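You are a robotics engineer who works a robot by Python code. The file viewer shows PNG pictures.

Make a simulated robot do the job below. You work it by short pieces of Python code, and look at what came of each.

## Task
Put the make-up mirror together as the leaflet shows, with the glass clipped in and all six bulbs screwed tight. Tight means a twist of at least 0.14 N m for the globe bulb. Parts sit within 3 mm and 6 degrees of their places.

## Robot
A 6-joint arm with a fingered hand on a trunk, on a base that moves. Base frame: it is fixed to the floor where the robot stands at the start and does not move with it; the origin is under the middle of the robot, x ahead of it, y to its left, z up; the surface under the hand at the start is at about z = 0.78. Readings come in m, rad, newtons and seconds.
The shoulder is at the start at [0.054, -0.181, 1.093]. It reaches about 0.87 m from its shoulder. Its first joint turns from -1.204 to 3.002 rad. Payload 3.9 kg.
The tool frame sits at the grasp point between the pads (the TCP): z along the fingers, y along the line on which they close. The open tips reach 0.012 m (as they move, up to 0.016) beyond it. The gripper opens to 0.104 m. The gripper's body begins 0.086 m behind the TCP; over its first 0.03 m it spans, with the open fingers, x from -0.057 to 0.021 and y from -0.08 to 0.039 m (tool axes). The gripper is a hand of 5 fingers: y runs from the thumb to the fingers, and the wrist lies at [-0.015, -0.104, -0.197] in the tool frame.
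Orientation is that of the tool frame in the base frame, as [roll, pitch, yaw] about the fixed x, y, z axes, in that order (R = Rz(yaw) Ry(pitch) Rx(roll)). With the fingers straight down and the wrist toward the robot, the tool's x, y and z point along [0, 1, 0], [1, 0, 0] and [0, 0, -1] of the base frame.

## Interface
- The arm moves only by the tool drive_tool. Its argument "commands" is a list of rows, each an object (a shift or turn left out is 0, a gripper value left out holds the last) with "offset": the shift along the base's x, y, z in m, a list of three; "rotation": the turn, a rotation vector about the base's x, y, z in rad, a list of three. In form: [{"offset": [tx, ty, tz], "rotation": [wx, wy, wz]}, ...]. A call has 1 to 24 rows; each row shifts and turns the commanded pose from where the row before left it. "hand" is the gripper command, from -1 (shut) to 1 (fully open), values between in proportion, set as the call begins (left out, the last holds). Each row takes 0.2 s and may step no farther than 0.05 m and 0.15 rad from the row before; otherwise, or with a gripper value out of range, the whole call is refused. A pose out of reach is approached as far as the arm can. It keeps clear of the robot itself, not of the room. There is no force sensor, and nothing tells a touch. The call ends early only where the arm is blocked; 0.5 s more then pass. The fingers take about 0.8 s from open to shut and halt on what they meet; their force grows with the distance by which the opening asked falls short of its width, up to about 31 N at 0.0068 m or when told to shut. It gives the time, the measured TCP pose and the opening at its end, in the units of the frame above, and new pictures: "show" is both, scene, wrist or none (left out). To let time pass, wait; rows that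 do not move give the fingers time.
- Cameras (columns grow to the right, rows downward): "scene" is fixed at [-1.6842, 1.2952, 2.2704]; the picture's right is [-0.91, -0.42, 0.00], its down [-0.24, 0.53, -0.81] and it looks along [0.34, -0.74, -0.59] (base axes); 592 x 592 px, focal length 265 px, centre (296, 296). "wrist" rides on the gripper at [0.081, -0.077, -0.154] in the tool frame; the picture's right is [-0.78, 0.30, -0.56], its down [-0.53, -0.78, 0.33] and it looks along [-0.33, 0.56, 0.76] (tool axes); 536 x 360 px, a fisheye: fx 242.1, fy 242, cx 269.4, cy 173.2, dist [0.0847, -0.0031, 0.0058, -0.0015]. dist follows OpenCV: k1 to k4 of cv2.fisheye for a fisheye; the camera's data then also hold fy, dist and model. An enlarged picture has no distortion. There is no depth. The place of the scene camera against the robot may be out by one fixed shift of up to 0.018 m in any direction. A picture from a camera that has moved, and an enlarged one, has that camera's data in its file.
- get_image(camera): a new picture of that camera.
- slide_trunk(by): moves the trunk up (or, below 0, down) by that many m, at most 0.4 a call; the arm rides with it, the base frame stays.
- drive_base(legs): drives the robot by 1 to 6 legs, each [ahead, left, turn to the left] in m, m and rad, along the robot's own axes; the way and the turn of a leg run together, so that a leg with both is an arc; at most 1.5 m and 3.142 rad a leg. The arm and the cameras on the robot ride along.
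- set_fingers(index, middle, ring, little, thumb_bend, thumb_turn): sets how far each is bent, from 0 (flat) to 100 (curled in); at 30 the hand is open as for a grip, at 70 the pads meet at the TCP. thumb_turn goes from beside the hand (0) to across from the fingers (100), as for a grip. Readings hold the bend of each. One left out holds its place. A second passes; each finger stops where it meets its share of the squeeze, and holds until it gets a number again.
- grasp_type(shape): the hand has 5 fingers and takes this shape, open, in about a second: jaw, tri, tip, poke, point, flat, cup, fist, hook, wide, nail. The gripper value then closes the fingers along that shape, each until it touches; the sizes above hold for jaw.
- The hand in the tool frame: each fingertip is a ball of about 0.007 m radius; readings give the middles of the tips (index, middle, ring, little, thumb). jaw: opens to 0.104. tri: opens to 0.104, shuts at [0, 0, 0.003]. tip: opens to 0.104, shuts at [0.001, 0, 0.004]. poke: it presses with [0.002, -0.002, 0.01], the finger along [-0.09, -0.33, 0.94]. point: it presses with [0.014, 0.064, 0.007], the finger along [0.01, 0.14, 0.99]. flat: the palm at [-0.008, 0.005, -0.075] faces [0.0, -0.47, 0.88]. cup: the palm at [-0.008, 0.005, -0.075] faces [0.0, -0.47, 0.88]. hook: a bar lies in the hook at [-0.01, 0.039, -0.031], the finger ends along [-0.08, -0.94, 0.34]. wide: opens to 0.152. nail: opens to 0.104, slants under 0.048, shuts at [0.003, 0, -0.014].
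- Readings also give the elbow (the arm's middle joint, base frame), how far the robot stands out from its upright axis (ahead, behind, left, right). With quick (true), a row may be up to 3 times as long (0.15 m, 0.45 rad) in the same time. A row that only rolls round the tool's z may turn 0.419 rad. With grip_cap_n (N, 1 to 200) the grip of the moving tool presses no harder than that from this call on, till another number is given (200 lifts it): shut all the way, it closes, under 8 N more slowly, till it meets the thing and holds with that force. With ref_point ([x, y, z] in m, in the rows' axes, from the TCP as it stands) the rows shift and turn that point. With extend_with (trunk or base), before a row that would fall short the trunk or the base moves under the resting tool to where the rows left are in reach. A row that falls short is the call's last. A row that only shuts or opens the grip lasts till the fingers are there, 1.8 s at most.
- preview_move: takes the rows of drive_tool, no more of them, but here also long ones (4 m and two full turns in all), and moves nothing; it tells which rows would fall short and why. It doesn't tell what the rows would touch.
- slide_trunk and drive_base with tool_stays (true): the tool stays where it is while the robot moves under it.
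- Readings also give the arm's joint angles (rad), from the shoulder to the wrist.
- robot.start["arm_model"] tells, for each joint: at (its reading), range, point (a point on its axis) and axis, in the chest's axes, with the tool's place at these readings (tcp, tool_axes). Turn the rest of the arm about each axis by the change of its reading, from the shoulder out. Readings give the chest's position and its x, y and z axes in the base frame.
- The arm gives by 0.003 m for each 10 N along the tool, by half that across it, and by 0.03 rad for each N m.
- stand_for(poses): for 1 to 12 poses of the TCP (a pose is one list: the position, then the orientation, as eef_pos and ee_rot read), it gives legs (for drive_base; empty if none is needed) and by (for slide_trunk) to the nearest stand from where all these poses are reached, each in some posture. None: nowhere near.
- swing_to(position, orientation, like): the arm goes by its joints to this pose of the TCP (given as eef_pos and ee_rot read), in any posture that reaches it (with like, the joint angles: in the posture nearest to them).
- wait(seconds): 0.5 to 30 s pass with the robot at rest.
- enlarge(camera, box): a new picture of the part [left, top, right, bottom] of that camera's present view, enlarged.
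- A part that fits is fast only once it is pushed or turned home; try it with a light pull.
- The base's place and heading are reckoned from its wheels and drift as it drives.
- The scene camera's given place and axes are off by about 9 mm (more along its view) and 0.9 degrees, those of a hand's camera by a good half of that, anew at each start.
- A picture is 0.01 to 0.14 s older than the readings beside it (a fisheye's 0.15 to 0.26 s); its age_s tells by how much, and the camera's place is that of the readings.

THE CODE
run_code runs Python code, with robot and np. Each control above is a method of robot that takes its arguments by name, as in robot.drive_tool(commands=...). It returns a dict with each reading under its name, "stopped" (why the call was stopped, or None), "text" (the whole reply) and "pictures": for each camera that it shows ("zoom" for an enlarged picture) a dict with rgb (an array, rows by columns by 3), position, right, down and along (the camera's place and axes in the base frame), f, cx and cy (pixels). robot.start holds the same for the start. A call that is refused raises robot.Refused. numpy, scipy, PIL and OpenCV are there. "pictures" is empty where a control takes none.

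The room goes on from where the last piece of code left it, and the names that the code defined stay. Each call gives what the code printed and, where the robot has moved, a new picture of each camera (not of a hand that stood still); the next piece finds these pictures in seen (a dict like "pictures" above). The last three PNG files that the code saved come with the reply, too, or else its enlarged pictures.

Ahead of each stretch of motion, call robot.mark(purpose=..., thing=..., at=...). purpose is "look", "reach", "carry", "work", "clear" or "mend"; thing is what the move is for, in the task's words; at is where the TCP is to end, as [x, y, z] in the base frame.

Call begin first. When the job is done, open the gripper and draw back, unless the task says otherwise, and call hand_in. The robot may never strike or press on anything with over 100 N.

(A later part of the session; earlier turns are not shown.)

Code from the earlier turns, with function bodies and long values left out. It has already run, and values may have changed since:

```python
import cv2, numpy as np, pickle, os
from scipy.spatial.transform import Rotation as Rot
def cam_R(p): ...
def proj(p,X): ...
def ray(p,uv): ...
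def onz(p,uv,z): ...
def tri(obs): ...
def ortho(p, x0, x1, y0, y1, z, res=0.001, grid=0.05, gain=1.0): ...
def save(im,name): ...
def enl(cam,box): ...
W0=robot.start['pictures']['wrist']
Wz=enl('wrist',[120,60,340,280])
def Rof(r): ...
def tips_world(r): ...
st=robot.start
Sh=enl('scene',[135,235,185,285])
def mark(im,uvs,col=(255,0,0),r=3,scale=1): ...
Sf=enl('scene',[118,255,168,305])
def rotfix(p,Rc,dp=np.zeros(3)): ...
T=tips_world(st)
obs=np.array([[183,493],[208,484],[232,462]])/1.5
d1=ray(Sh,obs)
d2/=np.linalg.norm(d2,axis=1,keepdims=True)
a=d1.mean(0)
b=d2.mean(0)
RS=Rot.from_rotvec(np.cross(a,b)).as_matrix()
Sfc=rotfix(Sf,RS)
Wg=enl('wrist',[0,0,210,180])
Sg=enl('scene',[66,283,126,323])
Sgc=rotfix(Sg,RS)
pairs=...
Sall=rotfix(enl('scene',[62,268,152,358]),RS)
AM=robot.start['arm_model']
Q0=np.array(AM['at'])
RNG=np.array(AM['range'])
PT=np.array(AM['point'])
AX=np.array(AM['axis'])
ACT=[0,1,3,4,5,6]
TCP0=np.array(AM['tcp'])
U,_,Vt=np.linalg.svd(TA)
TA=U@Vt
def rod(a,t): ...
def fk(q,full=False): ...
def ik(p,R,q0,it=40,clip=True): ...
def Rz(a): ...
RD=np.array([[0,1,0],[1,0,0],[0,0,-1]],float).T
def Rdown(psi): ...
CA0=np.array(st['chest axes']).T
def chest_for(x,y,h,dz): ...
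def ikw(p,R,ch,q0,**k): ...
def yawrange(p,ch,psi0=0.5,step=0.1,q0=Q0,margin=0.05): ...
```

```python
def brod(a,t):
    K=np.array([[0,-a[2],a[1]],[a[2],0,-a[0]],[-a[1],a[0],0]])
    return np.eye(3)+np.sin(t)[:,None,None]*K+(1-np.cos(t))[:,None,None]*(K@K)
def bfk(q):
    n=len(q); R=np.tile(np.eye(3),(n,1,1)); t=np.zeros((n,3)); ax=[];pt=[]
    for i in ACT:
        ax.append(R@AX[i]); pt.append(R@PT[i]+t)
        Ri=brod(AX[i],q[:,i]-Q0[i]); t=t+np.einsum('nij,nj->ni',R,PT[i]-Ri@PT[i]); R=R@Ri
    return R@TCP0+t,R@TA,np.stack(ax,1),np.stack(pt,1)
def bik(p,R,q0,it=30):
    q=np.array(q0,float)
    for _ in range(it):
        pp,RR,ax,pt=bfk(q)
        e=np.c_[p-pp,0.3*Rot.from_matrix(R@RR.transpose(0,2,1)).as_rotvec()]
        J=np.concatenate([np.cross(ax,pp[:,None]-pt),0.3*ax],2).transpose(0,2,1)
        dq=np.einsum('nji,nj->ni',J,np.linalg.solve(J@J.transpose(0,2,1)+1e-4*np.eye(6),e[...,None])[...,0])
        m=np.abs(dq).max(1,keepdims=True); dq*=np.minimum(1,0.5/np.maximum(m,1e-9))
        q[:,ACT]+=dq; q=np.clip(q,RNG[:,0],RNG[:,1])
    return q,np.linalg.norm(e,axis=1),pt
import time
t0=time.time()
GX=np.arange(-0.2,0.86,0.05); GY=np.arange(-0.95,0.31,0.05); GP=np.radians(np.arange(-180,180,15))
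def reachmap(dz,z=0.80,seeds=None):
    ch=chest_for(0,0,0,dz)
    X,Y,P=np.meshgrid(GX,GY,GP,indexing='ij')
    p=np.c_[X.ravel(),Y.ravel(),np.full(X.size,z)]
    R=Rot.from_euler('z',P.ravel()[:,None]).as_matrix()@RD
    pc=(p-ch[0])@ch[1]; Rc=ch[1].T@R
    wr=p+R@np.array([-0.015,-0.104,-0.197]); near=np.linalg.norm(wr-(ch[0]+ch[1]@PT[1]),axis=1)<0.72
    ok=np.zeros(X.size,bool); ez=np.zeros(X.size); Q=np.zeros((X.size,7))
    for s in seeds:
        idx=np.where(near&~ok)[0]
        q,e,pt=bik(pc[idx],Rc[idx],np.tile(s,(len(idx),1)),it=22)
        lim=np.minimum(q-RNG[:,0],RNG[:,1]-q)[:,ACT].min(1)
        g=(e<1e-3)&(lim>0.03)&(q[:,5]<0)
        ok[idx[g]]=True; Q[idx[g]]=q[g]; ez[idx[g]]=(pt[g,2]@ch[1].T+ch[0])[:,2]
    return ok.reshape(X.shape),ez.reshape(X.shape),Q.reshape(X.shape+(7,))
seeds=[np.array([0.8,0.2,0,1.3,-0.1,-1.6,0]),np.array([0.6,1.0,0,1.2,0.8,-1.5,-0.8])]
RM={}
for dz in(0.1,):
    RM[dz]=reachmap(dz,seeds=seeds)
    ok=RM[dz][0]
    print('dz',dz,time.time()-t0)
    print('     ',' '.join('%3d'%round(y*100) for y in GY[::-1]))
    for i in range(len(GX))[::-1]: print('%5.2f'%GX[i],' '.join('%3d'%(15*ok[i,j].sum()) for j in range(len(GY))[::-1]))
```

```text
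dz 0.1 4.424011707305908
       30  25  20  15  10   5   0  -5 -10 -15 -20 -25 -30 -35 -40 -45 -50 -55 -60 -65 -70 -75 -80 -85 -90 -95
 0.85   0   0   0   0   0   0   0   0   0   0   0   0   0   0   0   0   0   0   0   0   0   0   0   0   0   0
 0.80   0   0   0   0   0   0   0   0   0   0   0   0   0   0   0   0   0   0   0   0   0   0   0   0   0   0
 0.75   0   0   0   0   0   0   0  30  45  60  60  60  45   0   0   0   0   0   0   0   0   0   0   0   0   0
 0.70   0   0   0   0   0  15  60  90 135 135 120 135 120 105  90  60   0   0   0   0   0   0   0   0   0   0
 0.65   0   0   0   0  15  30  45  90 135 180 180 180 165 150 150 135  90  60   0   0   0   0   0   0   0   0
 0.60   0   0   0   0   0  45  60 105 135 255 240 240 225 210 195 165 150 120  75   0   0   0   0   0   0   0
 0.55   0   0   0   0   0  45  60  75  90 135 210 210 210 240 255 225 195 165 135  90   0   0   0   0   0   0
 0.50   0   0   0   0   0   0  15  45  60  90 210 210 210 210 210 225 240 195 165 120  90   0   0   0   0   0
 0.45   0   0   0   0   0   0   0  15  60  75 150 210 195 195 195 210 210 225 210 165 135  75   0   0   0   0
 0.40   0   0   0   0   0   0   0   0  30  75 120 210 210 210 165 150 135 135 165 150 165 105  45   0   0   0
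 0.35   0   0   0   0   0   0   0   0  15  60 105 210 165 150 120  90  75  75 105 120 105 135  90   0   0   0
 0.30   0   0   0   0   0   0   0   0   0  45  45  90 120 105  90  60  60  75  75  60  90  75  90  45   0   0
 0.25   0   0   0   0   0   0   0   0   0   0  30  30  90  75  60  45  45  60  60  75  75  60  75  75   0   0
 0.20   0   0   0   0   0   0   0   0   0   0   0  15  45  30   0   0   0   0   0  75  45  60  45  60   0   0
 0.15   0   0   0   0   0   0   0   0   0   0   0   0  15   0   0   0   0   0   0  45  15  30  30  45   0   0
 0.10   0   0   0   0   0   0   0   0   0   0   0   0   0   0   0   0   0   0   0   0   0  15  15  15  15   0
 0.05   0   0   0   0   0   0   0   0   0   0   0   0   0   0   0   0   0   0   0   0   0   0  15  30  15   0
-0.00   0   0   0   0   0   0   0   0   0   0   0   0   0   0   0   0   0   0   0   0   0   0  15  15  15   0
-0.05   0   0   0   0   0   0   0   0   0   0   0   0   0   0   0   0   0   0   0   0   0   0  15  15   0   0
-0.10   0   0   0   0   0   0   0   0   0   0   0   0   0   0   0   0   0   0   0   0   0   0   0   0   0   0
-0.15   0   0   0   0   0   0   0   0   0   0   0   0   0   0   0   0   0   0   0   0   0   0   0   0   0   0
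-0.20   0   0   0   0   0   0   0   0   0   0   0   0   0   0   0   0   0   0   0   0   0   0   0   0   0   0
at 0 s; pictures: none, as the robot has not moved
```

```python
H=np.radians(10.8); EU=np.array([np.cos(H),np.sin(H),0]); EV=np.array([-np.sin(H),np.cos(H),0])
def uv(u,v,z=0): return u*EU+v*EV+np.array([0,0,z])
def touv(p): return np.array([p[0]*EU[0]+p[1]*EU[1],p[0]*EV[0]+p[1]*EV[1]])
def evalst(stands,poses):
    # stands: (n,4) x,y,h,dz ; poses list of (p,R) -> margin (n,m), elbow z (n,m)
    n=len(stands); Rh=Rot.from_euler('z',stands[:,2:3]).as_matrix()
    cp=np.c_[stands[:,:2],1.0978+stands[:,3]]+Rh@np.array([0.0161,0,0]); cR=Rh@CA0
    M=[];E=[];QQ=[]
    for p,R in poses:
        pc=np.einsum('nji,nj->ni',cR,np.array(p)-cp); Rc=cR.transpose(0,2,1)@R
        m=np.full(n,-1.0); ez=np.zeros((n,3)); Q=np.zeros((n,7))
        for s in seeds:
            idx=np.where(m<0.0)[0]
            if len(idx)==0: break
            q,e,pt=bik(pc[idx],Rc[idx],np.tile(s,(len(idx),1)),it=25)
            lim=np.minimum(q-RNG[:,0],RNG[:,1]-q); lim[:,3]=np.minimum(lim[:,3],(q[:,3]-0.55)*0.5); lim=lim[:,ACT].min(1)
            g=(e<1e-3)&(q[:,5]<-0.3)
            m[idx[g]]=lim[g]; Q[idx[g]]=q[g]
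            ez[idx[g]]=np.einsum('nij,nj->ni',cR[idx[g]],pt[g,2])+cp[idx[g]]
        M.append(m);E.append(ez);QQ.append(Q)
    return np.stack(M,1),np.stack(E,1),np.stack(QQ,1)
def grid_stands(us,vs,hs,dzs):
    G=np.array(np.meshgrid(us,vs,hs,dzs,indexing='ij')).reshape(4,-1).T
    return np.c_[G[:,0:1]*EU[:2]+G[:,1:2]*EV[:2],H+np.radians(G[:,2]),G[:,3]],G
gl=np.array([0.770,0.337,0.79]); rc=np.array([0.776,-0.166,0.80])
S,G=grid_stands([0.11,0.15,0.19],np.arange(-0.1,0.46,0.04),np.arange(-20,61,10),[0,0.06,0.12,0.18])
Rg=Rdown(H+np.pi/2)
M,E,Q=evalst(S,[(gl,Rg),(gl+[0,0,0.14],Rg),(rc,Rg),(rc+[0,0,0.12],Rg)])
o=np.argsort(-M.min(1))[:10]
for i in o: print(G[i],M[i],E[i,:,2])
print('single')
for a in ([0,1],[2,3]):
    o=np.argsort(-M[:,a].min(1))[:4]
    for i in o: print(G[i],M[i],E[i,:,2])
def rpy(R): return Rot.from_matrix(R).as_euler('xyz')
print(robot.stand_for(poses=[list(gl)+list(rpy(Rg)),list(gl+[0,0,0.12])+list(rpy(Rg)),list(rc)+list(rpy(Rg)),list(rc+[0,0,0.12])+list(rpy(Rg))]))
```

```text
[ 0.19  0.06 20.    0.12] [0.2243 0.1861 0.3444 0.4323] [0.9936 1.0187 1.0659 1.1908]
[ 0.19  0.02 20.    0.12] [0.1555 0.2516 0.4165 0.498 ] [1.013  1.034  1.0595 1.1914]
[ 0.11  0.06 30.    0.  ] [0.1793 0.1452 0.2331 0.2309] [0.9437 1.003  1.0304 1.0812]
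[ 0.15  0.06 20.    0.06] [0.1401 0.1941 0.2969 0.2023] [0.9857 1.0222 1.0107 1.064 ]
[ 0.19  0.1  20.    0.12] [0.2749 0.1377 0.2511 0.3595] [0.9798 1.0069 1.067  1.1696]
[ 0.15  0.02 20.    0.  ] [0.1377 0.1849 0.3445 0.1415] [0.9555 1.013  0.9734 1.013 ]
[ 0.19 -0.06 20.    0.  ] [0.1393 0.1355 0.6078 0.5359] [0.9549 1.0119 1.008  1.0665]
[ 0.19  0.1  20.    0.18] [0.1578 0.2591 0.1136 0.3231] [1.0455 1.05   1.0975 1.173 ]
[ 0.19  0.14 20.    0.12] [0.3122 0.1066 0.1069 0.2684] [0.9705 0.9987 1.0701 1.1432]
[ 0.11  0.06 30.    0.06] [0.0986 0.2226 0.1761 0.2556] [0.9986 1.0309 1.0481 1.1303]
single
[ 0.19  0.1  50.    0.  ] [ 0.637  0.647 -1.    -1.   ] [0.9854 1.0623 0.     0.    ]
[ 0.19 -0.02 60.    0.  ] [ 0.6148  0.6286 -1.     -1.    ] [0.954  1.0128 0.     0.    ]
[ 0.19  0.22 40.    0.  ] [ 0.6055  0.614  -1.     -1.    ] [0.9828 1.0452 0.     0.    ]
[ 0.19  0.1  50.    0.06] [ 0.5968  0.6434 -1.     -1.    ] [0.9902 1.1214 0.     0.    ]
[ 0.19 -0.06 20.    0.06] [0.0552 0.1339 0.5752 0.621 ] [1.0109 1.0411 1.0136 1.1159]
[ 0.19 -0.1  20.    0.12] [-1.      0.0167  0.5536  0.5767] [0.     1.1219 1.0022 1.0846]
[ 0.19 -0.1  20.    0.06] [-1.      0.0625  0.5671  0.5421] [0.     1.078  0.9814 1.0599]
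[ 0.19 -0.06 20.    0.  ] [0.1393 0.1355 0.6078 0.5359] [0.9549 1.0119 1.008  1.0665]
{'stopped': None, 'text': 'legs: [[0.225, 0.0, 0.0], [0.0, 0.0, 0.262]]\nby: -0.1', 'legs': [[0.225, 0.0, 0.0], [0.0, 0.0, 0.262]], 'by': -0.1, 'pictures': {}}
at 0 s; pictures: scene, wrist
```

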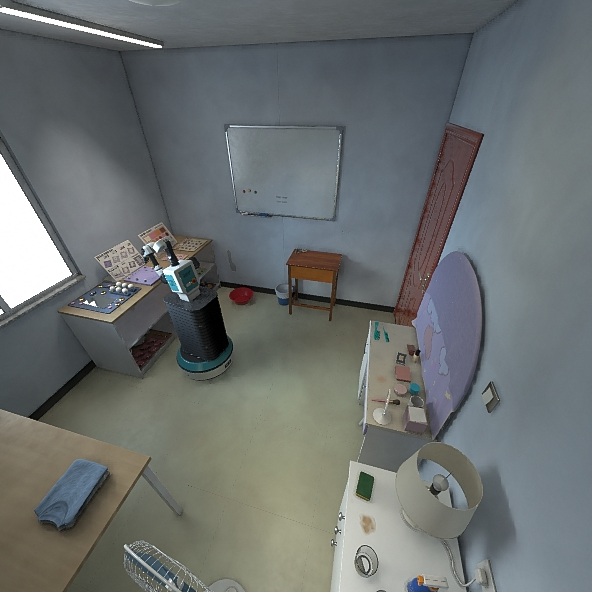

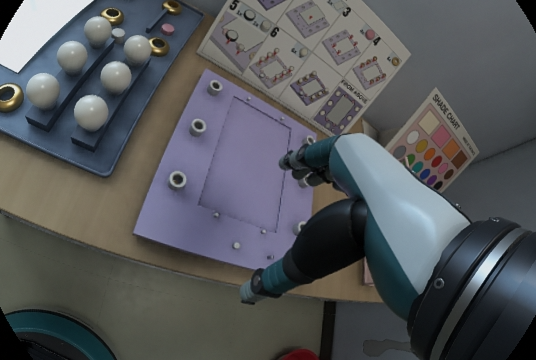

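```python
VIEWS=[]
def mosaic(step=90):
    tiles=[]
    for y0 in range(0,360,step):
        for x0 in np.linspace(0,536-step,int(np.ceil(536/step))):
            try: tiles.append(enl('wrist',[x0,y0,x0+step,y0+step]))
            except Exception as e: print('tile',x0,y0,e)
    return tiles
t0=time.time(); tl=mosaic(); print(time.time()-t0,len(tl))
print([(round(t['f']),round(t['cx']),round(t['cy'])) for t in tl])
VIEWS.append(dict(r={k:v for k,v in st.items() if k!='pictures'},cam=W0,tiles=tl,stand=0))
g=robot.get_image(camera='wrist'); print(g.keys()); print(g['pictures']['wrist']['position'],seen['wrist']['position'])
parts={'clipA':(0.974,0.458),'clipB':(0.899,0.433),'clipC':(0.94,0.13),'clipD':(0.61,0.35),'rA':(0.96,0.385),'rB':(1.01,0.17),'rC':(0.878,0.23),'rD':(0.88,0.11),'rE':(0.625,0.22),'rF':(0.595,0.285),'black':(0.966,0.277),'silver':(0.84,0.185),
'b1':(0.787,0.184),'b3':(0.65,0.16),'b4':(0.80,0.115),'b6':(0.665,0.09),
'sLf':(0.852,-0.032),'sLn':(0.656,-0.066),'sRf':(0.893,-0.268),'sRn':(0.697,-0.303),'pfl':(0.893,-0.101),'pfr':(0.9075,-0.185),'pnl':(0.643,-0.142),'pnr':(0.658,-0.226),'k1':(0.615,-0.189),'k2':(0.623,-0.25)}
def yawset(stand,p,z):
    ps=np.radians(np.arange(-120,181,10)); n=len(ps)
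    ch=chest_for(*stand); R=Rot.from_euler('z',(ps+H)[:,None]).as_matrix()@RD
    pc=np.tile(ch[1].T@(np.r_[p,z]-ch[0]),(n,1)); ok=np.zeros(n,bool)
    for s in seeds:
        q,e,pt=bik(pc,ch[1].T@R,np.tile(s,(n,1)),it=25)
        lim=np.minimum(q-RNG[:,0],RNG[:,1]-q); lim[:,3]=np.minimum(lim[:,3],(q[:,3]-0.4)*0.5)
        ok|=(e<1e-3)&(lim[:,ACT].min(1)>0.06)&(q[:,5]<-0.3)
    return ok
def stand_uv(u,v,h,dz): return np.r_[uv(u,v)[:2],H+np.radians(h),dz]
sts=[stand_uv(0.19,0.04,20,0.1),stand_uv(0.195,0.2,50,0.04),stand_uv(0.195,-0.1,45,0.04)]
for k,p in parts.items():
    print('%6s'%k,touv(p),*['|'+''.join('#' if a else '.' for a in yawset(s,p,0.79)&yawset(s,p,0.88)) for s in sts])
```

```text
22.30039381980896 24
[(310, 664, 664), (857, 877, 847), (1063, 510, 912), (1068, 40, 914), (869, -335, 852), (309, -128, 663), (631, 1079, 421), (1048, 940, 468), (1347, 541, 496), (1352, 10, 496), (1060, -396, 469), (644, -543, 423), (610, 1061, 67), (1024, 931, 3), (1324, 540, -37), (1327, 12, -37), (1036, -387, 1), (623, -525, 65), (324, 694, -158), (809, 858, -350), (1004, 502, -419), (1010, 46, -421), (816, -313, -352), (323, -157, -157)]
dict_keys(['stopped', 'text', 'taken', 'pictures'])
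[ 0.5174 -0.0553  1.1361] [ 0.5174 -0.0553  1.1361]
 clipA [1.0426 0.2674] |............................... |.........#########............. |...............................
 clipB [0.9642 0.2569] |............................... |.....#################......... |...............................
 clipC [ 0.9477 -0.0484] |.......###########............. |............................... |.....##################........
 clipD [0.6648 0.2295] |............................... |.............................#. |...................###.........
    rA [1.0151 0.1983] |............................... |......##############........... |...............................
    rB [ 1.024  -0.0223] |............................... |.....####.......#.............. |.........#########.............
    rC [0.9055 0.0614] |.......##############.......... |.....#.................##...... |......##################.......
    rD [ 0.885  -0.0568] |....##################......... |............................... |.........###############.......
    rE [0.6552 0.099 ] |..................#............ |............................... |................#..............
    rF [0.6379 0.1685] |............................... |............................... |...............................
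 black [1.0008 0.0911] |............................... |....#######......###........... |...........#######.............
silver [0.8598 0.0243] |....###################........ |..........................#.... |.........###############.......
    b1 [0.8075 0.0333] |.....#################......... |............................... |..........###############......
    b3 [0.6685 0.0354] |...............######.......... |............................... |............##.....#######.....
    b4 [ 0.8074 -0.0369] |.....##################........ |............................... |............######.######......
    b6 [ 0.6701 -0.0362] |..........##############....... |............................... |........................####...
   sLf [ 0.8309 -0.1911] |.....##################........ |............................... |........................##.....
   sLn [ 0.632  -0.1878] |........................###.... |............................... |...............................
   sRf [ 0.827  -0.4306] |.########.....###.............. |............................... |...............................
   sRn [ 0.6279 -0.4282] |............................... |............................... |...............................
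   pfl [ 0.8583 -0.2665] |...#################........... |............................... |........................##.....
   pfr [ 0.8568 -0.3518] |..################............. |............................... |........................#......
   pnl [ 0.605 -0.26 ] |............................... |............................... |...............................
   pnr [ 0.604  -0.3453] |............................... |............................... |...............................
    k1 [ 0.5687 -0.3009] |............................... |............................... |...............................
    k2 [ 0.5651 -0.3623] |............................... |............................... |...............................
at 0 s; pictures: 048_zoom.png, 049_zoom.png, 050_zoom.png
```

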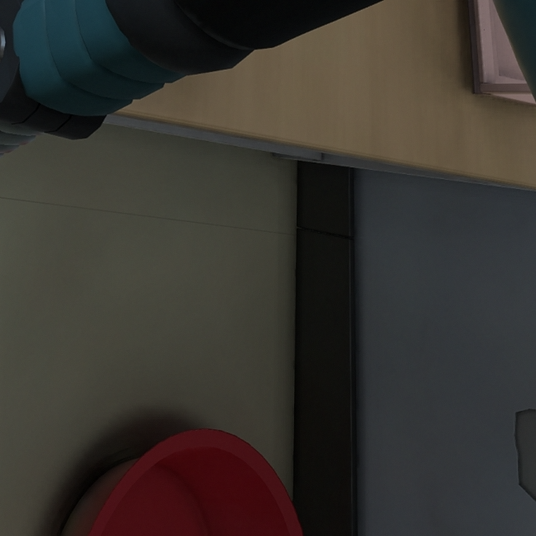

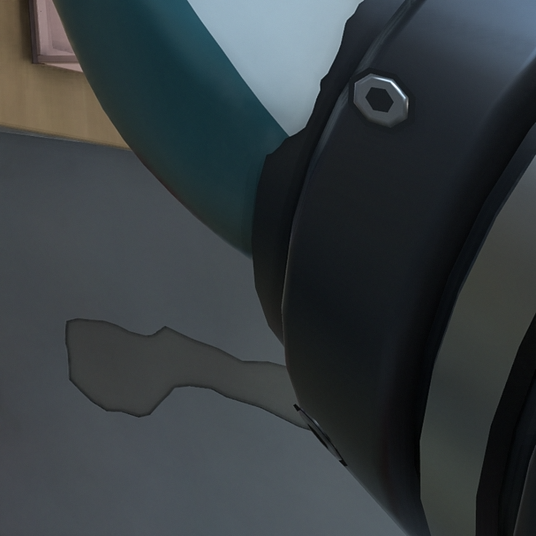

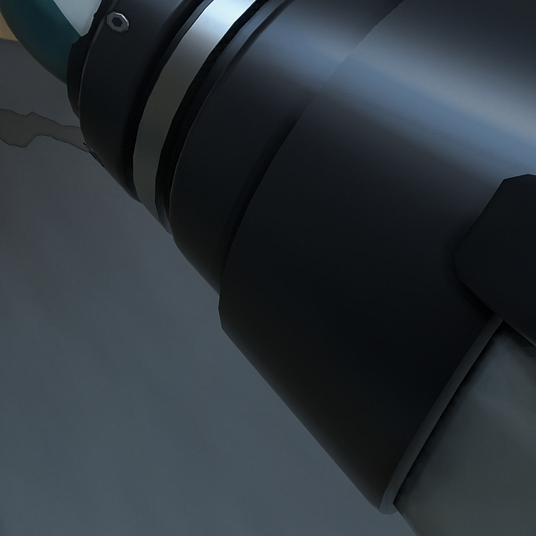

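```python
def brief(r):
    print('t',r['time'],'stop',r['stopped'],'pos',r['eef_pos'],'rot',r['ee_rot'],'gap',r['finger_gap'],'q',r['joint angles'],'base',r['robot x, y, heading'],'elbow',r['elbow'])
LAST=dict(st); STAND=0
def did(r,quiet=False):
    global LAST
    LAST={k:v for k,v in r.items() if k!='pictures'}
    if not quiet or r['stopped']: brief(r)
    return r
def view(tiles=None):
    p=robot.get_image(camera='wrist')['pictures']['wrist']
    v=dict(r=LAST,cam=p,tiles=[],stand=STAND); VIEWS.append(v)
    if tiles:
        for b in tiles: v['tiles'].append(enl('wrist',b))
    return v
def boxes(x0,y0,x1,y1,step=110):
    return [[x,y,x+step,y+step] for y in np.linspace(y0,y1-step,max(1,int(np.ceil((y1-y0)/step)))) for x in np.linspace(x0,x1-step,max(1,int(np.ceil((x1-x0)/step))))]
robot.mark(purpose='reach',thing='glass',at=[0.77,0.337,0.79])
r=did(robot.slide_trunk(by=0.10)); print(r['text'])
v=view(boxes(40,0,380,280))
save(v['cam']['rgb'],'a.png')
```

```text
t 1.8 stop None pos [0.5962, -0.1365, 1.0816] rot [3.14, -0.002, 1.572] gap 0.1034 q [1.019, -0.274, 0.0, 1.63, -0.279, -1.934, -0.017] base [0.0013, -0.0015, -0.002] elbow [0.3036, -0.0922, 1.0383]
time: 1.8
eef_pos: [0.5962, -0.1365, 1.0816]
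ee_rot: [3.14, -0.002, 1.572]
finger_gap: 0.1034
shape: jaw
bend: [30.0, 30.0, 30.0, 30.0, 30.0, 97.0]
fingertips: [[0.0068, 0.0576, 0.0029], [-0.0105, 0.0593, 0.0048], [-0.0284, 0.0593, -0.0001], [-0.0437, 0.0572, -0.0189], [0.0005, -0.0582, 0.0013]]
joint angles: [1.019, -0.274, 0.0, 1.63, -0.279, -1.934, -0.017]
elbow: [0.3036, -0.0922, 1.0383]
trunk travel left (down, up): [-0.305, 0.152]
robot x, y, heading: [0.0013, -0.0015, -0.002]
stands out: [0.672, 0.284, 0.284, 0.284]
chest position: [-0.01, -0.0016, 1.1991]
chest axes: [[0.9979, 0.0001, -0.0653], [0.0, 1.0, 0.0015], [0.0653, -0.0015, 0.9979]]
at 2 s; pictures: scene, wrist, a.png
```

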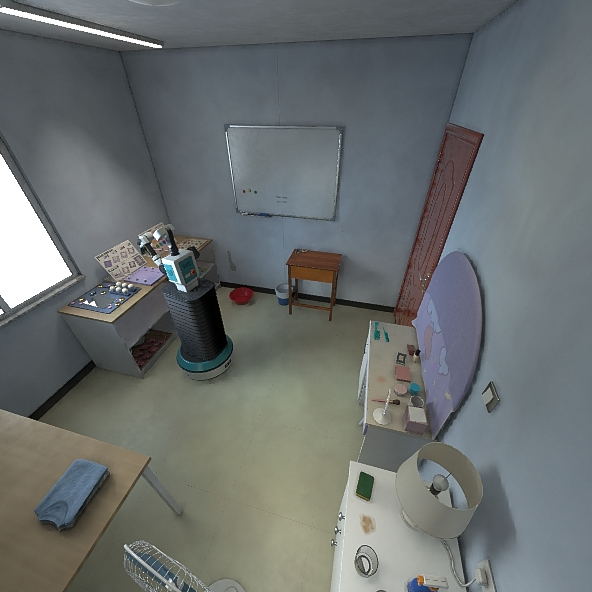

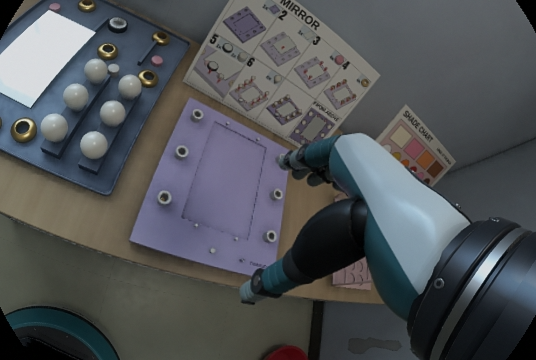

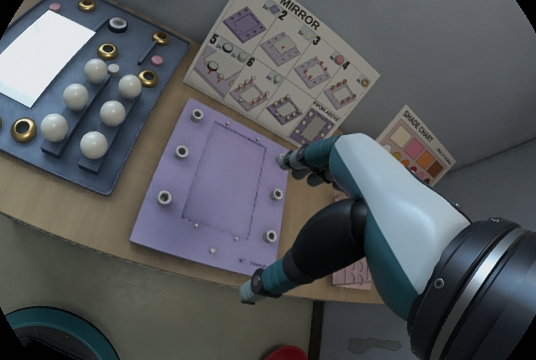

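```python
def chest_local(dz):
    dz=np.asarray(dz,float); pit=np.maximum(0,0.1697-1.03*dz); 
    return pit, -0.0284+0.262*pit
def chest_for(x,y,h,dz):
    pit,cx=chest_local(dz)
    return np.array([x,y,0])+Rz(h)@np.array([cx,0,1.0978+dz]), Rz(h)@Rot.from_euler('y',float(pit)).as_matrix()
def evalst(stands,poses,it=25):
    n=len(stands); Rh=Rot.from_euler('z',stands[:,2:3]).as_matrix(); pit,cx=chest_local(stands[:,3])
    cp=np.c_[stands[:,:2],1.0978+stands[:,3]]+Rh[:,:,0]*cx[:,None]; cR=Rh@Rot.from_euler('y',pit[:,None]).as_matrix()
    M=[];E=[];QQ=[]; alive=np.ones(n,bool)
    for p,R in poses:
        pc=np.einsum('nji,nj->ni',cR,np.array(p)-cp); Rc=cR.transpose(0,2,1)@R
        m=np.full(n,-1.0); ez=np.zeros((n,3)); Q=np.zeros((n,7))
        for s in ([None] if QQ else [])+seeds:
            idx=np.where((m<0.0)&alive)[0]
            if len(idx)==0: break
            q,e,pt=bik(pc[idx],Rc[idx],QQ[-1][idx] if s is None else np.tile(s,(len(idx),1)),it=it)
            lim=np.minimum(q-RNG[:,0],RNG[:,1]-q); lim[:,3]=np.minimum(lim[:,3],(q[:,3]-0.45)*0.5); lim=lim[:,ACT].min(1)
            g=(e<1e-3)&(q[:,5]<-0.3)
            m[idx[g]]=lim[g]; Q[idx[g]]=q[g]
            ez[idx[g]]=np.einsum('nij,nj->ni',cR[idx[g]],pt[g,2])+cp[idx[g]]
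        alive&=m>=0
        M.append(m);E.append(ez);QQ.append(Q)
    return np.stack(M,1),np.stack(E,1),np.stack(QQ,1)
S,G=grid_stands([0.15,0.17,0.19],np.arange(-0.1,0.26,0.02),np.arange(0,41,4),[0.1])
up=np.array([0,0,0.11])
poses=[(gl,Rg),(gl+up,Rg),(0.67*gl+0.33*rc+up,Rg),(0.33*gl+0.67*rc+up,Rg),(rc+up,Rg),(rc,Rg)]
M,E,Q=evalst(S,poses)
o=np.argsort(-M.min(1))[:8]
for i in o: print(G[i],M[i],E[i,:,2])
print(Q[o[0]])
# table edge from the two wrist views
v0,v1=VIEWS
save(ortho(v1['cam'],0.35,1.1,-0.5,0.55,0.768,res=0.001,gain=1.4),'a.png')
```

```text
[ 0.17  0.1  28.    0.1 ] [0.2732 0.2517 0.2587 0.5341 0.2964 0.2202] [0.9861 1.0042 0.9918 1.108  1.2161 1.0795]
[ 0.19  0.12 24.    0.1 ] [0.3203 0.2005 0.211  0.4988 0.3292 0.2198] [0.9727 0.9931 0.983  1.0865 1.1592 1.0681]
[ 0.19  0.1  24.    0.1 ] [0.2988 0.2183 0.1911 0.4889 0.3698 0.2827] [0.9782 0.9977 0.9772 1.0748 1.1802 1.0703]
[ 0.17  0.1  24.    0.1 ] [0.2096 0.2644 0.179  0.3671 0.3278 0.201 ] [1.0035 1.0176 0.9863 1.0532 1.1216 1.0575]
[ 0.19  0.08 24.    0.1 ] [0.2736 0.2405 0.1731 0.471  0.2162 0.3338] [0.9849 1.0034 0.9724 1.0619 1.2458 1.0726]
[ 0.17  0.08 24.    0.1 ] [0.1782 0.2909 0.1691 0.3596 0.3726 0.2659] [1.0124 1.0241 0.9829 1.0436 1.128  1.055 ]
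[ 0.17  0.06 24.    0.1 ] [0.1389 0.2902 0.1615 0.3464 0.4122 0.3171] [1.0238 1.0318 0.9807 1.0334 1.1327 1.0533]
[ 0.17  0.12 28.    0.1 ] [0.2948 0.2366 0.2798 0.5096 0.2683 0.1378] [0.9808 1.0001 0.9989 1.1196 1.1738 1.0761]
[[ 0.844   0.1849  0.      0.9964  0.7278 -1.5175 -1.1356]
 [ 0.9107  0.2088  0.      1.2323  0.7561 -1.7554 -0.9484]
 [ 0.6188  0.6703  0.      1.5597  1.2406 -1.7485 -0.8782]
 [ 0.2062  1.283   0.      1.5182  1.8618 -1.4183 -1.1407]
 [-0.3047  1.6687  0.      1.0428  2.5023 -1.3925 -1.7801]
 [ 0.2162  1.1894  0.      0.8904  1.8166 -1.5641 -1.7503]]
at 2 s; pictures: a.png
```

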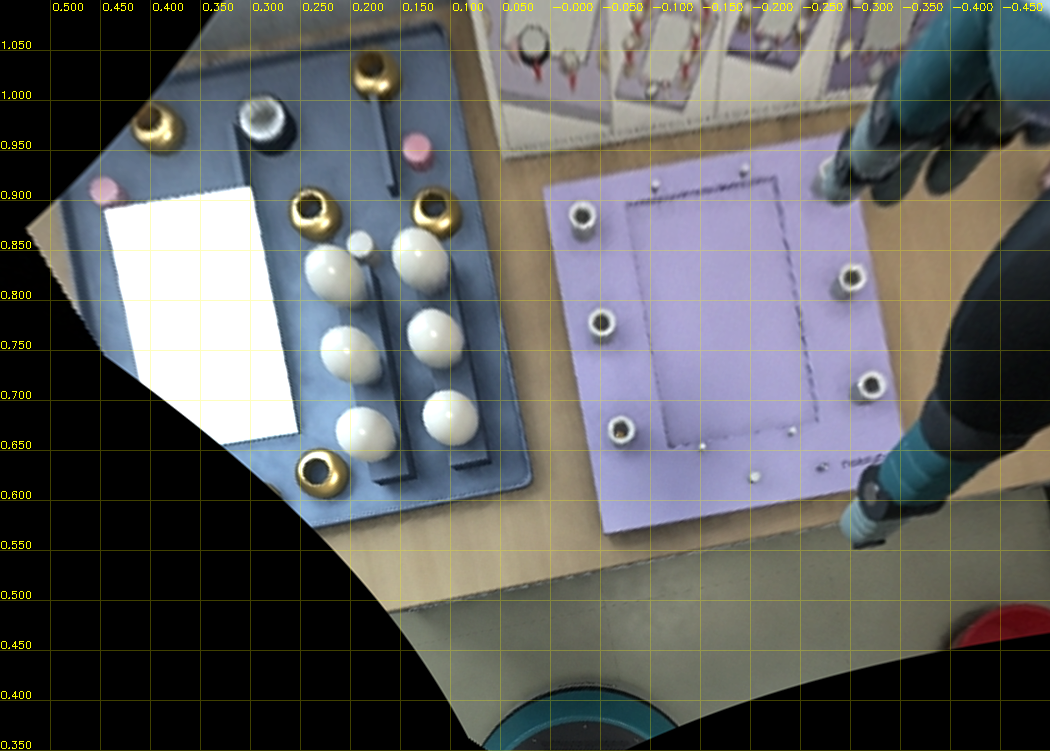

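```python
def leg_to(x,y,h):
    bx,by,bh=LAST['robot x, y, heading']; th=(h-bh+np.pi)%(2*np.pi)-np.pi
    d=Rz(-bh-th/2)@np.array([x-bx,y-by,0]); s=np.sinc(th/2/np.pi)
    return [float(d[0]/s),float(d[1]/s),float(th)]
s1=stand_uv(0.175,0.10,26,0.1); lg=leg_to(*s1[:3]); print(s1,lg)
r=did(robot.drive_base(legs=[lg])); STAND+=1; print(r['text'])
v=view()
save(cv2.resize(v['cam']['rgb'],None,fx=2,fy=2,interpolation=cv2.INTER_CUBIC),'a.png')
```

```text
[0.1532 0.131  0.6423 0.1   ] [0.1891041611371845, 0.07936174997681145, 0.6442811647339131]
t 4.4 stop None pos [0.7065, 0.3902, 1.0823] rot [3.141, -0.002, 2.229] gap 0.1034 q [1.023, -0.274, 0.0, 1.628, -0.279, -1.937, -0.017] base [0.1493, 0.1325, 0.658] elbow [0.4484, 0.2479, 1.0398]
time: 4.4
eef_pos: [0.7065, 0.3902, 1.0823]
ee_rot: [3.141, -0.002, 2.229]
finger_gap: 0.1034
shape: jaw
bend: [30.0, 30.0, 30.0, 30.0, 30.0, 97.0]
fingertips: [[0.0068, 0.0576, 0.0029], [-0.0105, 0.0593, 0.0048], [-0.0284, 0.0593, -0.0001], [-0.0437, 0.0572, -0.0189], [0.0005, -0.0582, 0.0013]]
joint angles: [1.023, -0.274, 0.0, 1.628, -0.279, -1.937, -0.017]
elbow: [0.4484, 0.2479, 1.0398]
trunk travel left (down, up): [-0.304, 0.153]
robot x, y, heading: [0.1493, 0.1325, 0.658]
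stands out: [0.672, 0.314, 0.288, 0.284]
chest position: [0.1446, 0.1258, 1.1994]
chest axes: [[0.7892, 0.6106, -0.0657], [-0.6119, 0.791, 0.0012], [0.0527, 0.0393, 0.9978]]
at 4 s; pictures: scene, wrist, a.png
```

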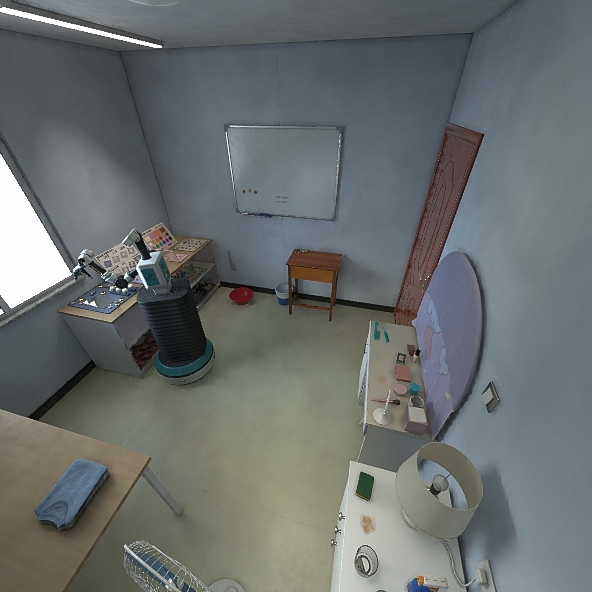

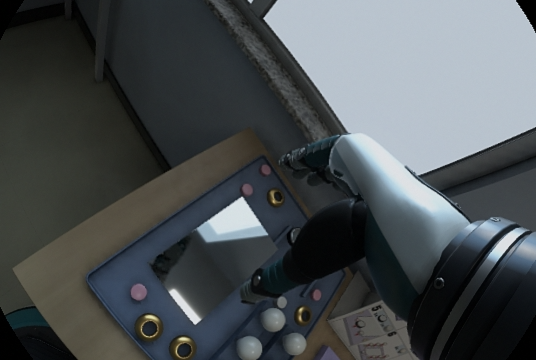

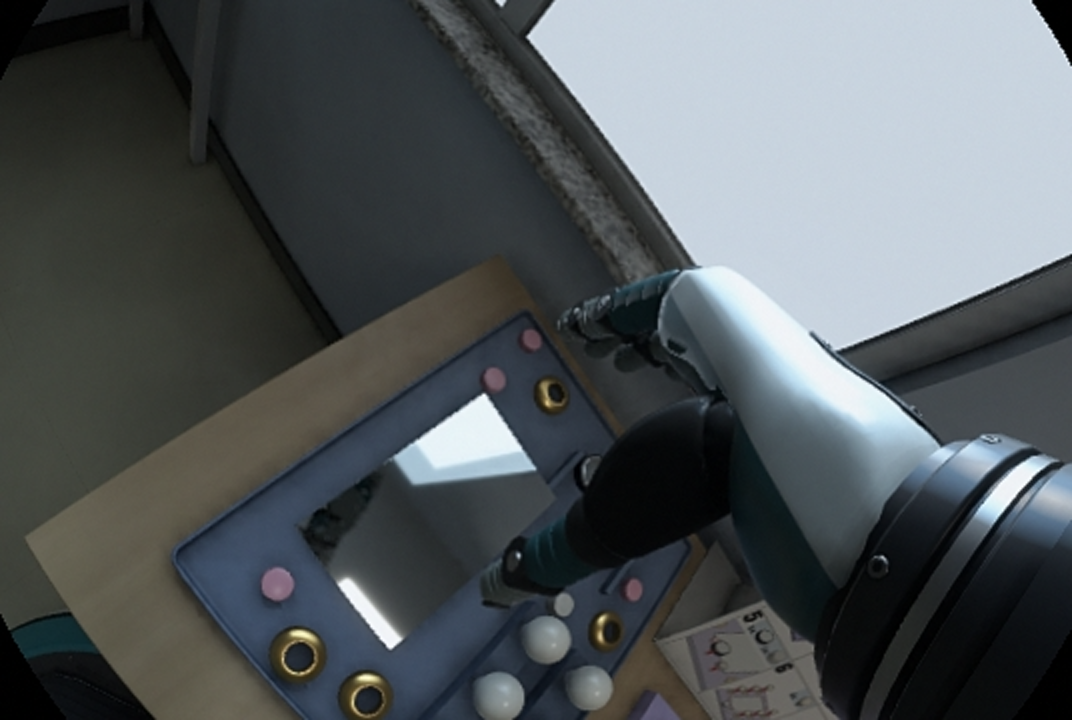

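```python
v['tiles']+= [enl('wrist',b) for b in boxes(70,140,370,360)]
def cur(): return np.array(LAST['eef_pos']),Rof(LAST)
def path_rows(p0,R0,pts,R1,vmax=0.042,wmax=0.13,blend=0.03,nmin=1,rot_span=(0,1),ease=True):
    P=[np.array(p0,float)]+[np.array(p,float) for p in pts]
    # polyline with rounded corners
    D=[P[0]]
    for i in range(1,len(P)-1):
        a,b,c=P[i-1],P[i],P[i+1]; la=np.linalg.norm(b-a); lc=np.linalg.norm(c-b)
        if la<1e-6 or lc<1e-6: continue
        s=b+(a-b)/la*min(blend,la*(0.999 if i==1 else 0.5)*0.6); e=b+(c-b)/lc*min(blend,lc*(0.999 if i==len(P)-2 else 0.5)*0.6)
        for t in np.linspace(0,1,12): D.append((1-t)**2*s+2*t*(1-t)*b+t*t*e)
    D.append(P[-1]); D=np.array(D); L=np.r_[0,np.cumsum(np.linalg.norm(np.diff(D,axis=0),axis=1))]
    w=R1 if np.ndim(R1)==1 else Rot.from_matrix(R1@R0.T).as_rotvec(); w=np.array(w,float)
    for n in range(nmin,400):
        k=np.arange(n); wt=np.minimum(1,np.minimum((k+1)/2.0,(n-k)/2.5)) if ease else np.ones(n)
        s=np.r_[0,np.cumsum(wt)]/wt.sum()
        X=np.stack([np.interp(s*L[-1],L,D[:,j]) for j in range(3)],1) if L[-1]>1e-9 else np.tile(D[0],(n+1,1))
        a=np.clip((s-rot_span[0])/(rot_span[1]-rot_span[0]),0,1)
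        dX=np.diff(X,axis=0); dW=np.diff(a)[:,None]*w
        if np.linalg.norm(dX,axis=1).max()<=vmax and np.linalg.norm(dW,axis=1).max()<=wmax: break
    return [dict(offset=[float(x) for x in d],rotation=[float(x) for x in ww]) for d,ww in zip(dX,dW)]
def run_rows(rows,quiet=False,**kw):
    for i in range(0,len(rows),24):
        r=did(robot.drive_tool(commands=rows[i:i+24],**kw),quiet=quiet)
        if r['stopped']: print(r['text']); break
    return r
def go(pts,R1=None,hand=None,cap=None,check=False,quiet=False,**k):
    p0,R0=cur()
    if np.ndim(pts[0])==0: pts=[pts]
    if R1 is None: R1=R0
    rows=path_rows(p0,R0,pts,R1,**k)
    if check:
        t=robot.preview_move(commands=rows[:24])['text']; print(len(rows),t)
        if check=='only': return
    kw={}
    if hand is not None: kw['hand']=float(hand)
    if cap is not None: kw['grip_cap_n']=cap
    r=run_rows(rows,quiet=quiet,**kw)
    p,R=cur()
    if not quiet: print('  n',len(rows),'err mm',(p-np.array(pts[-1]))*1000,'rot err',Rot.from_matrix(R@R1.T).as_rotvec() if np.ndim(R1)==2 else '')
    return r
p=v['cam']
for n_,(uv_,z_) in dict(farL=((486,394),0.7935),farR=((554,497),0.7935),nearR=((391,650),0.777),nearL=((292,527),0.777)).items(): print(n_,onz(p,(np.array(uv_)+0.5)/2-0.5,z_))
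go([0.765,0.338,0.93],Rdown(H+np.pi/2),check='only')
```

```text
farL [0.8731 0.4259 0.7935]
farR [0.8941 0.2914 0.7935]
nearR [0.6688 0.2485 0.777 ]
nearL [0.6417 0.3887 0.777 ]
10 every row is in reach
fingertips at the last pose, as now bent (base frame): [[0.746, 0.394, 0.929], [0.763, 0.398, 0.928], [0.779, 0.401, 0.932], [0.795, 0.402, 0.951], [0.774, 0.28, 0.929]]
at 4 s; pictures: scene, wrist, 073_zoom.png, 074_zoom.png, 075_zoom.png
```

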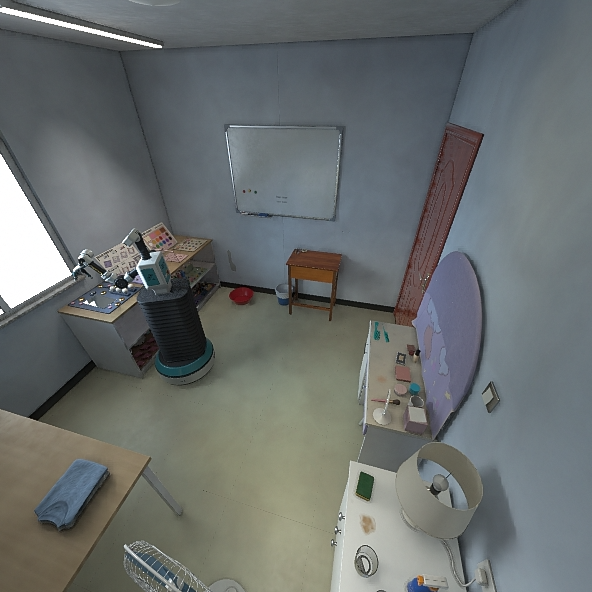

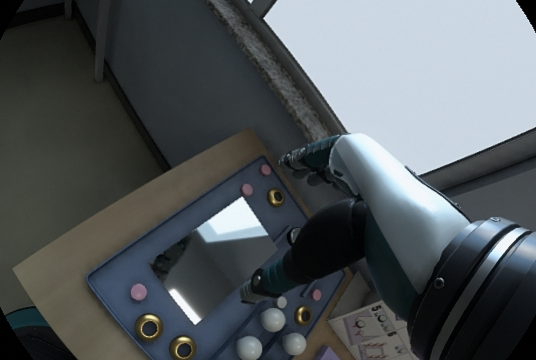

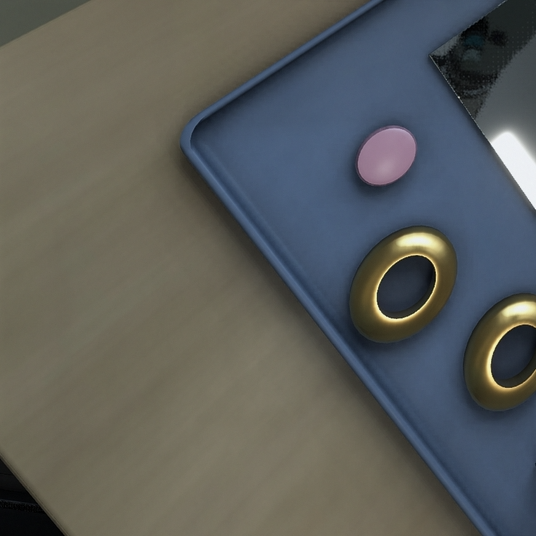

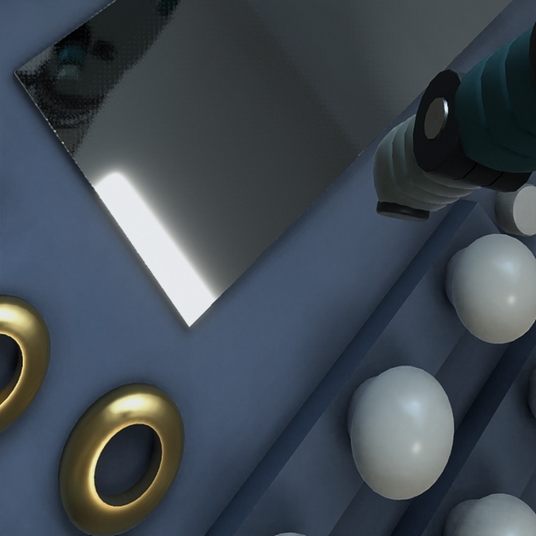

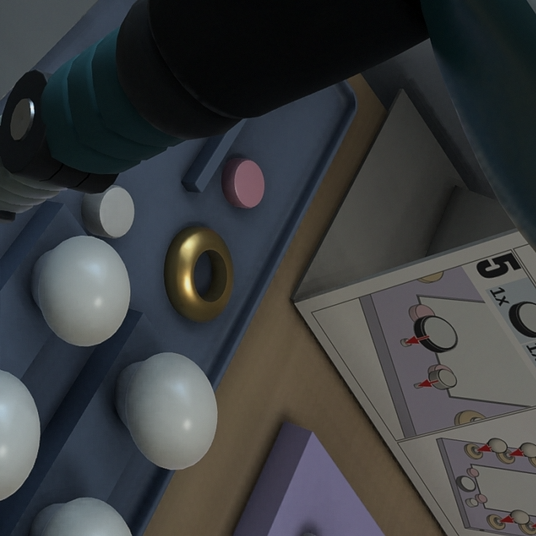

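```python
robot.mark(purpose='reach',thing='glass',at=[0.77,0.338,0.78])
go([0.765,0.338,0.93],Rdown(H+np.pi/2))
r=did(robot.grasp_type(shape='wide')); print(r['text'])
v=view(boxes(90,110,420,360))
save(cv2.resize(v['cam']['rgb'],None,fx=2,fy=2,interpolation=cv2.INTER_CUBIC),'a.png')
for w in VIEWS:
    R=Rof(w['r']); print((w['cam']['position']-w['r']['eef_pos'])@R, Rot.from_matrix(R.T@cam_R(w['cam'])).as_rotvec())
```

```text
t 7.4 stop None pos [0.7636, 0.3407, 0.9309] rot [-3.139, -0.001, -2.958] gap 0.1037 q [0.92, 0.176, 0.0, 1.335, 0.745, -1.84, -0.876] base [0.1493, 0.1324, 0.658] elbow [0.5298, 0.1236, 1.005]
  n 10 err mm [-1.4  2.7  0.9] rot err [-0.0027  0.0005 -0.0049]
t 8.3 stop None pos [0.7636, 0.3406, 0.9307] rot [-3.139, -0.001, -2.958] gap 0.1506 q [0.92, 0.176, 0.0, 1.333, 0.745, -1.84, -0.876] base [0.1493, 0.1324, 0.658] elbow [0.5298, 0.1236, 1.005]
time: 8.3
eef_pos: [0.7636, 0.3406, 0.9307]
ee_rot: [-3.139, -0.001, -2.958]
finger_gap: 0.1506
shape: wide
bend: [14.0, 17.0, 14.0, 5.0, 0.0, 100.0]
fingertips: [[0.006, 0.0814, -0.014], [-0.0108, 0.0822, -0.0127], [-0.0273, 0.0822, -0.0148], [-0.0434, 0.0744, -0.0335], [-0.0019, -0.0829, -0.0132]]
joint angles: [0.92, 0.176, 0.0, 1.333, 0.745, -1.84, -0.876]
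elbow: [0.5298, 0.1236, 1.005]
trunk travel left (down, up): [-0.304, 0.153]
robot x, y, heading: [0.1493, 0.1324, 0.658]
stands out: [0.693, 0.314, 0.288, 0.362]
chest position: [0.145, 0.1258, 1.1996]
chest axes: [[0.7893, 0.6106, -0.0653], [-0.6118, 0.791, 0.0024], [0.0531, 0.0381, 0.9979]]
[ 0.082  -0.078  -0.1531] [-0.6739  0.671   2.5069]
[ 0.0808 -0.077  -0.1541] [-0.675   0.6694  2.5077]
[ 0.0814 -0.0774 -0.1529] [-0.6749  0.6719  2.507 ]
[ 0.082  -0.0789 -0.1548] [-0.6742  0.6747  2.5069]
at 8 s; pictures: scene, wrist, a.png
```

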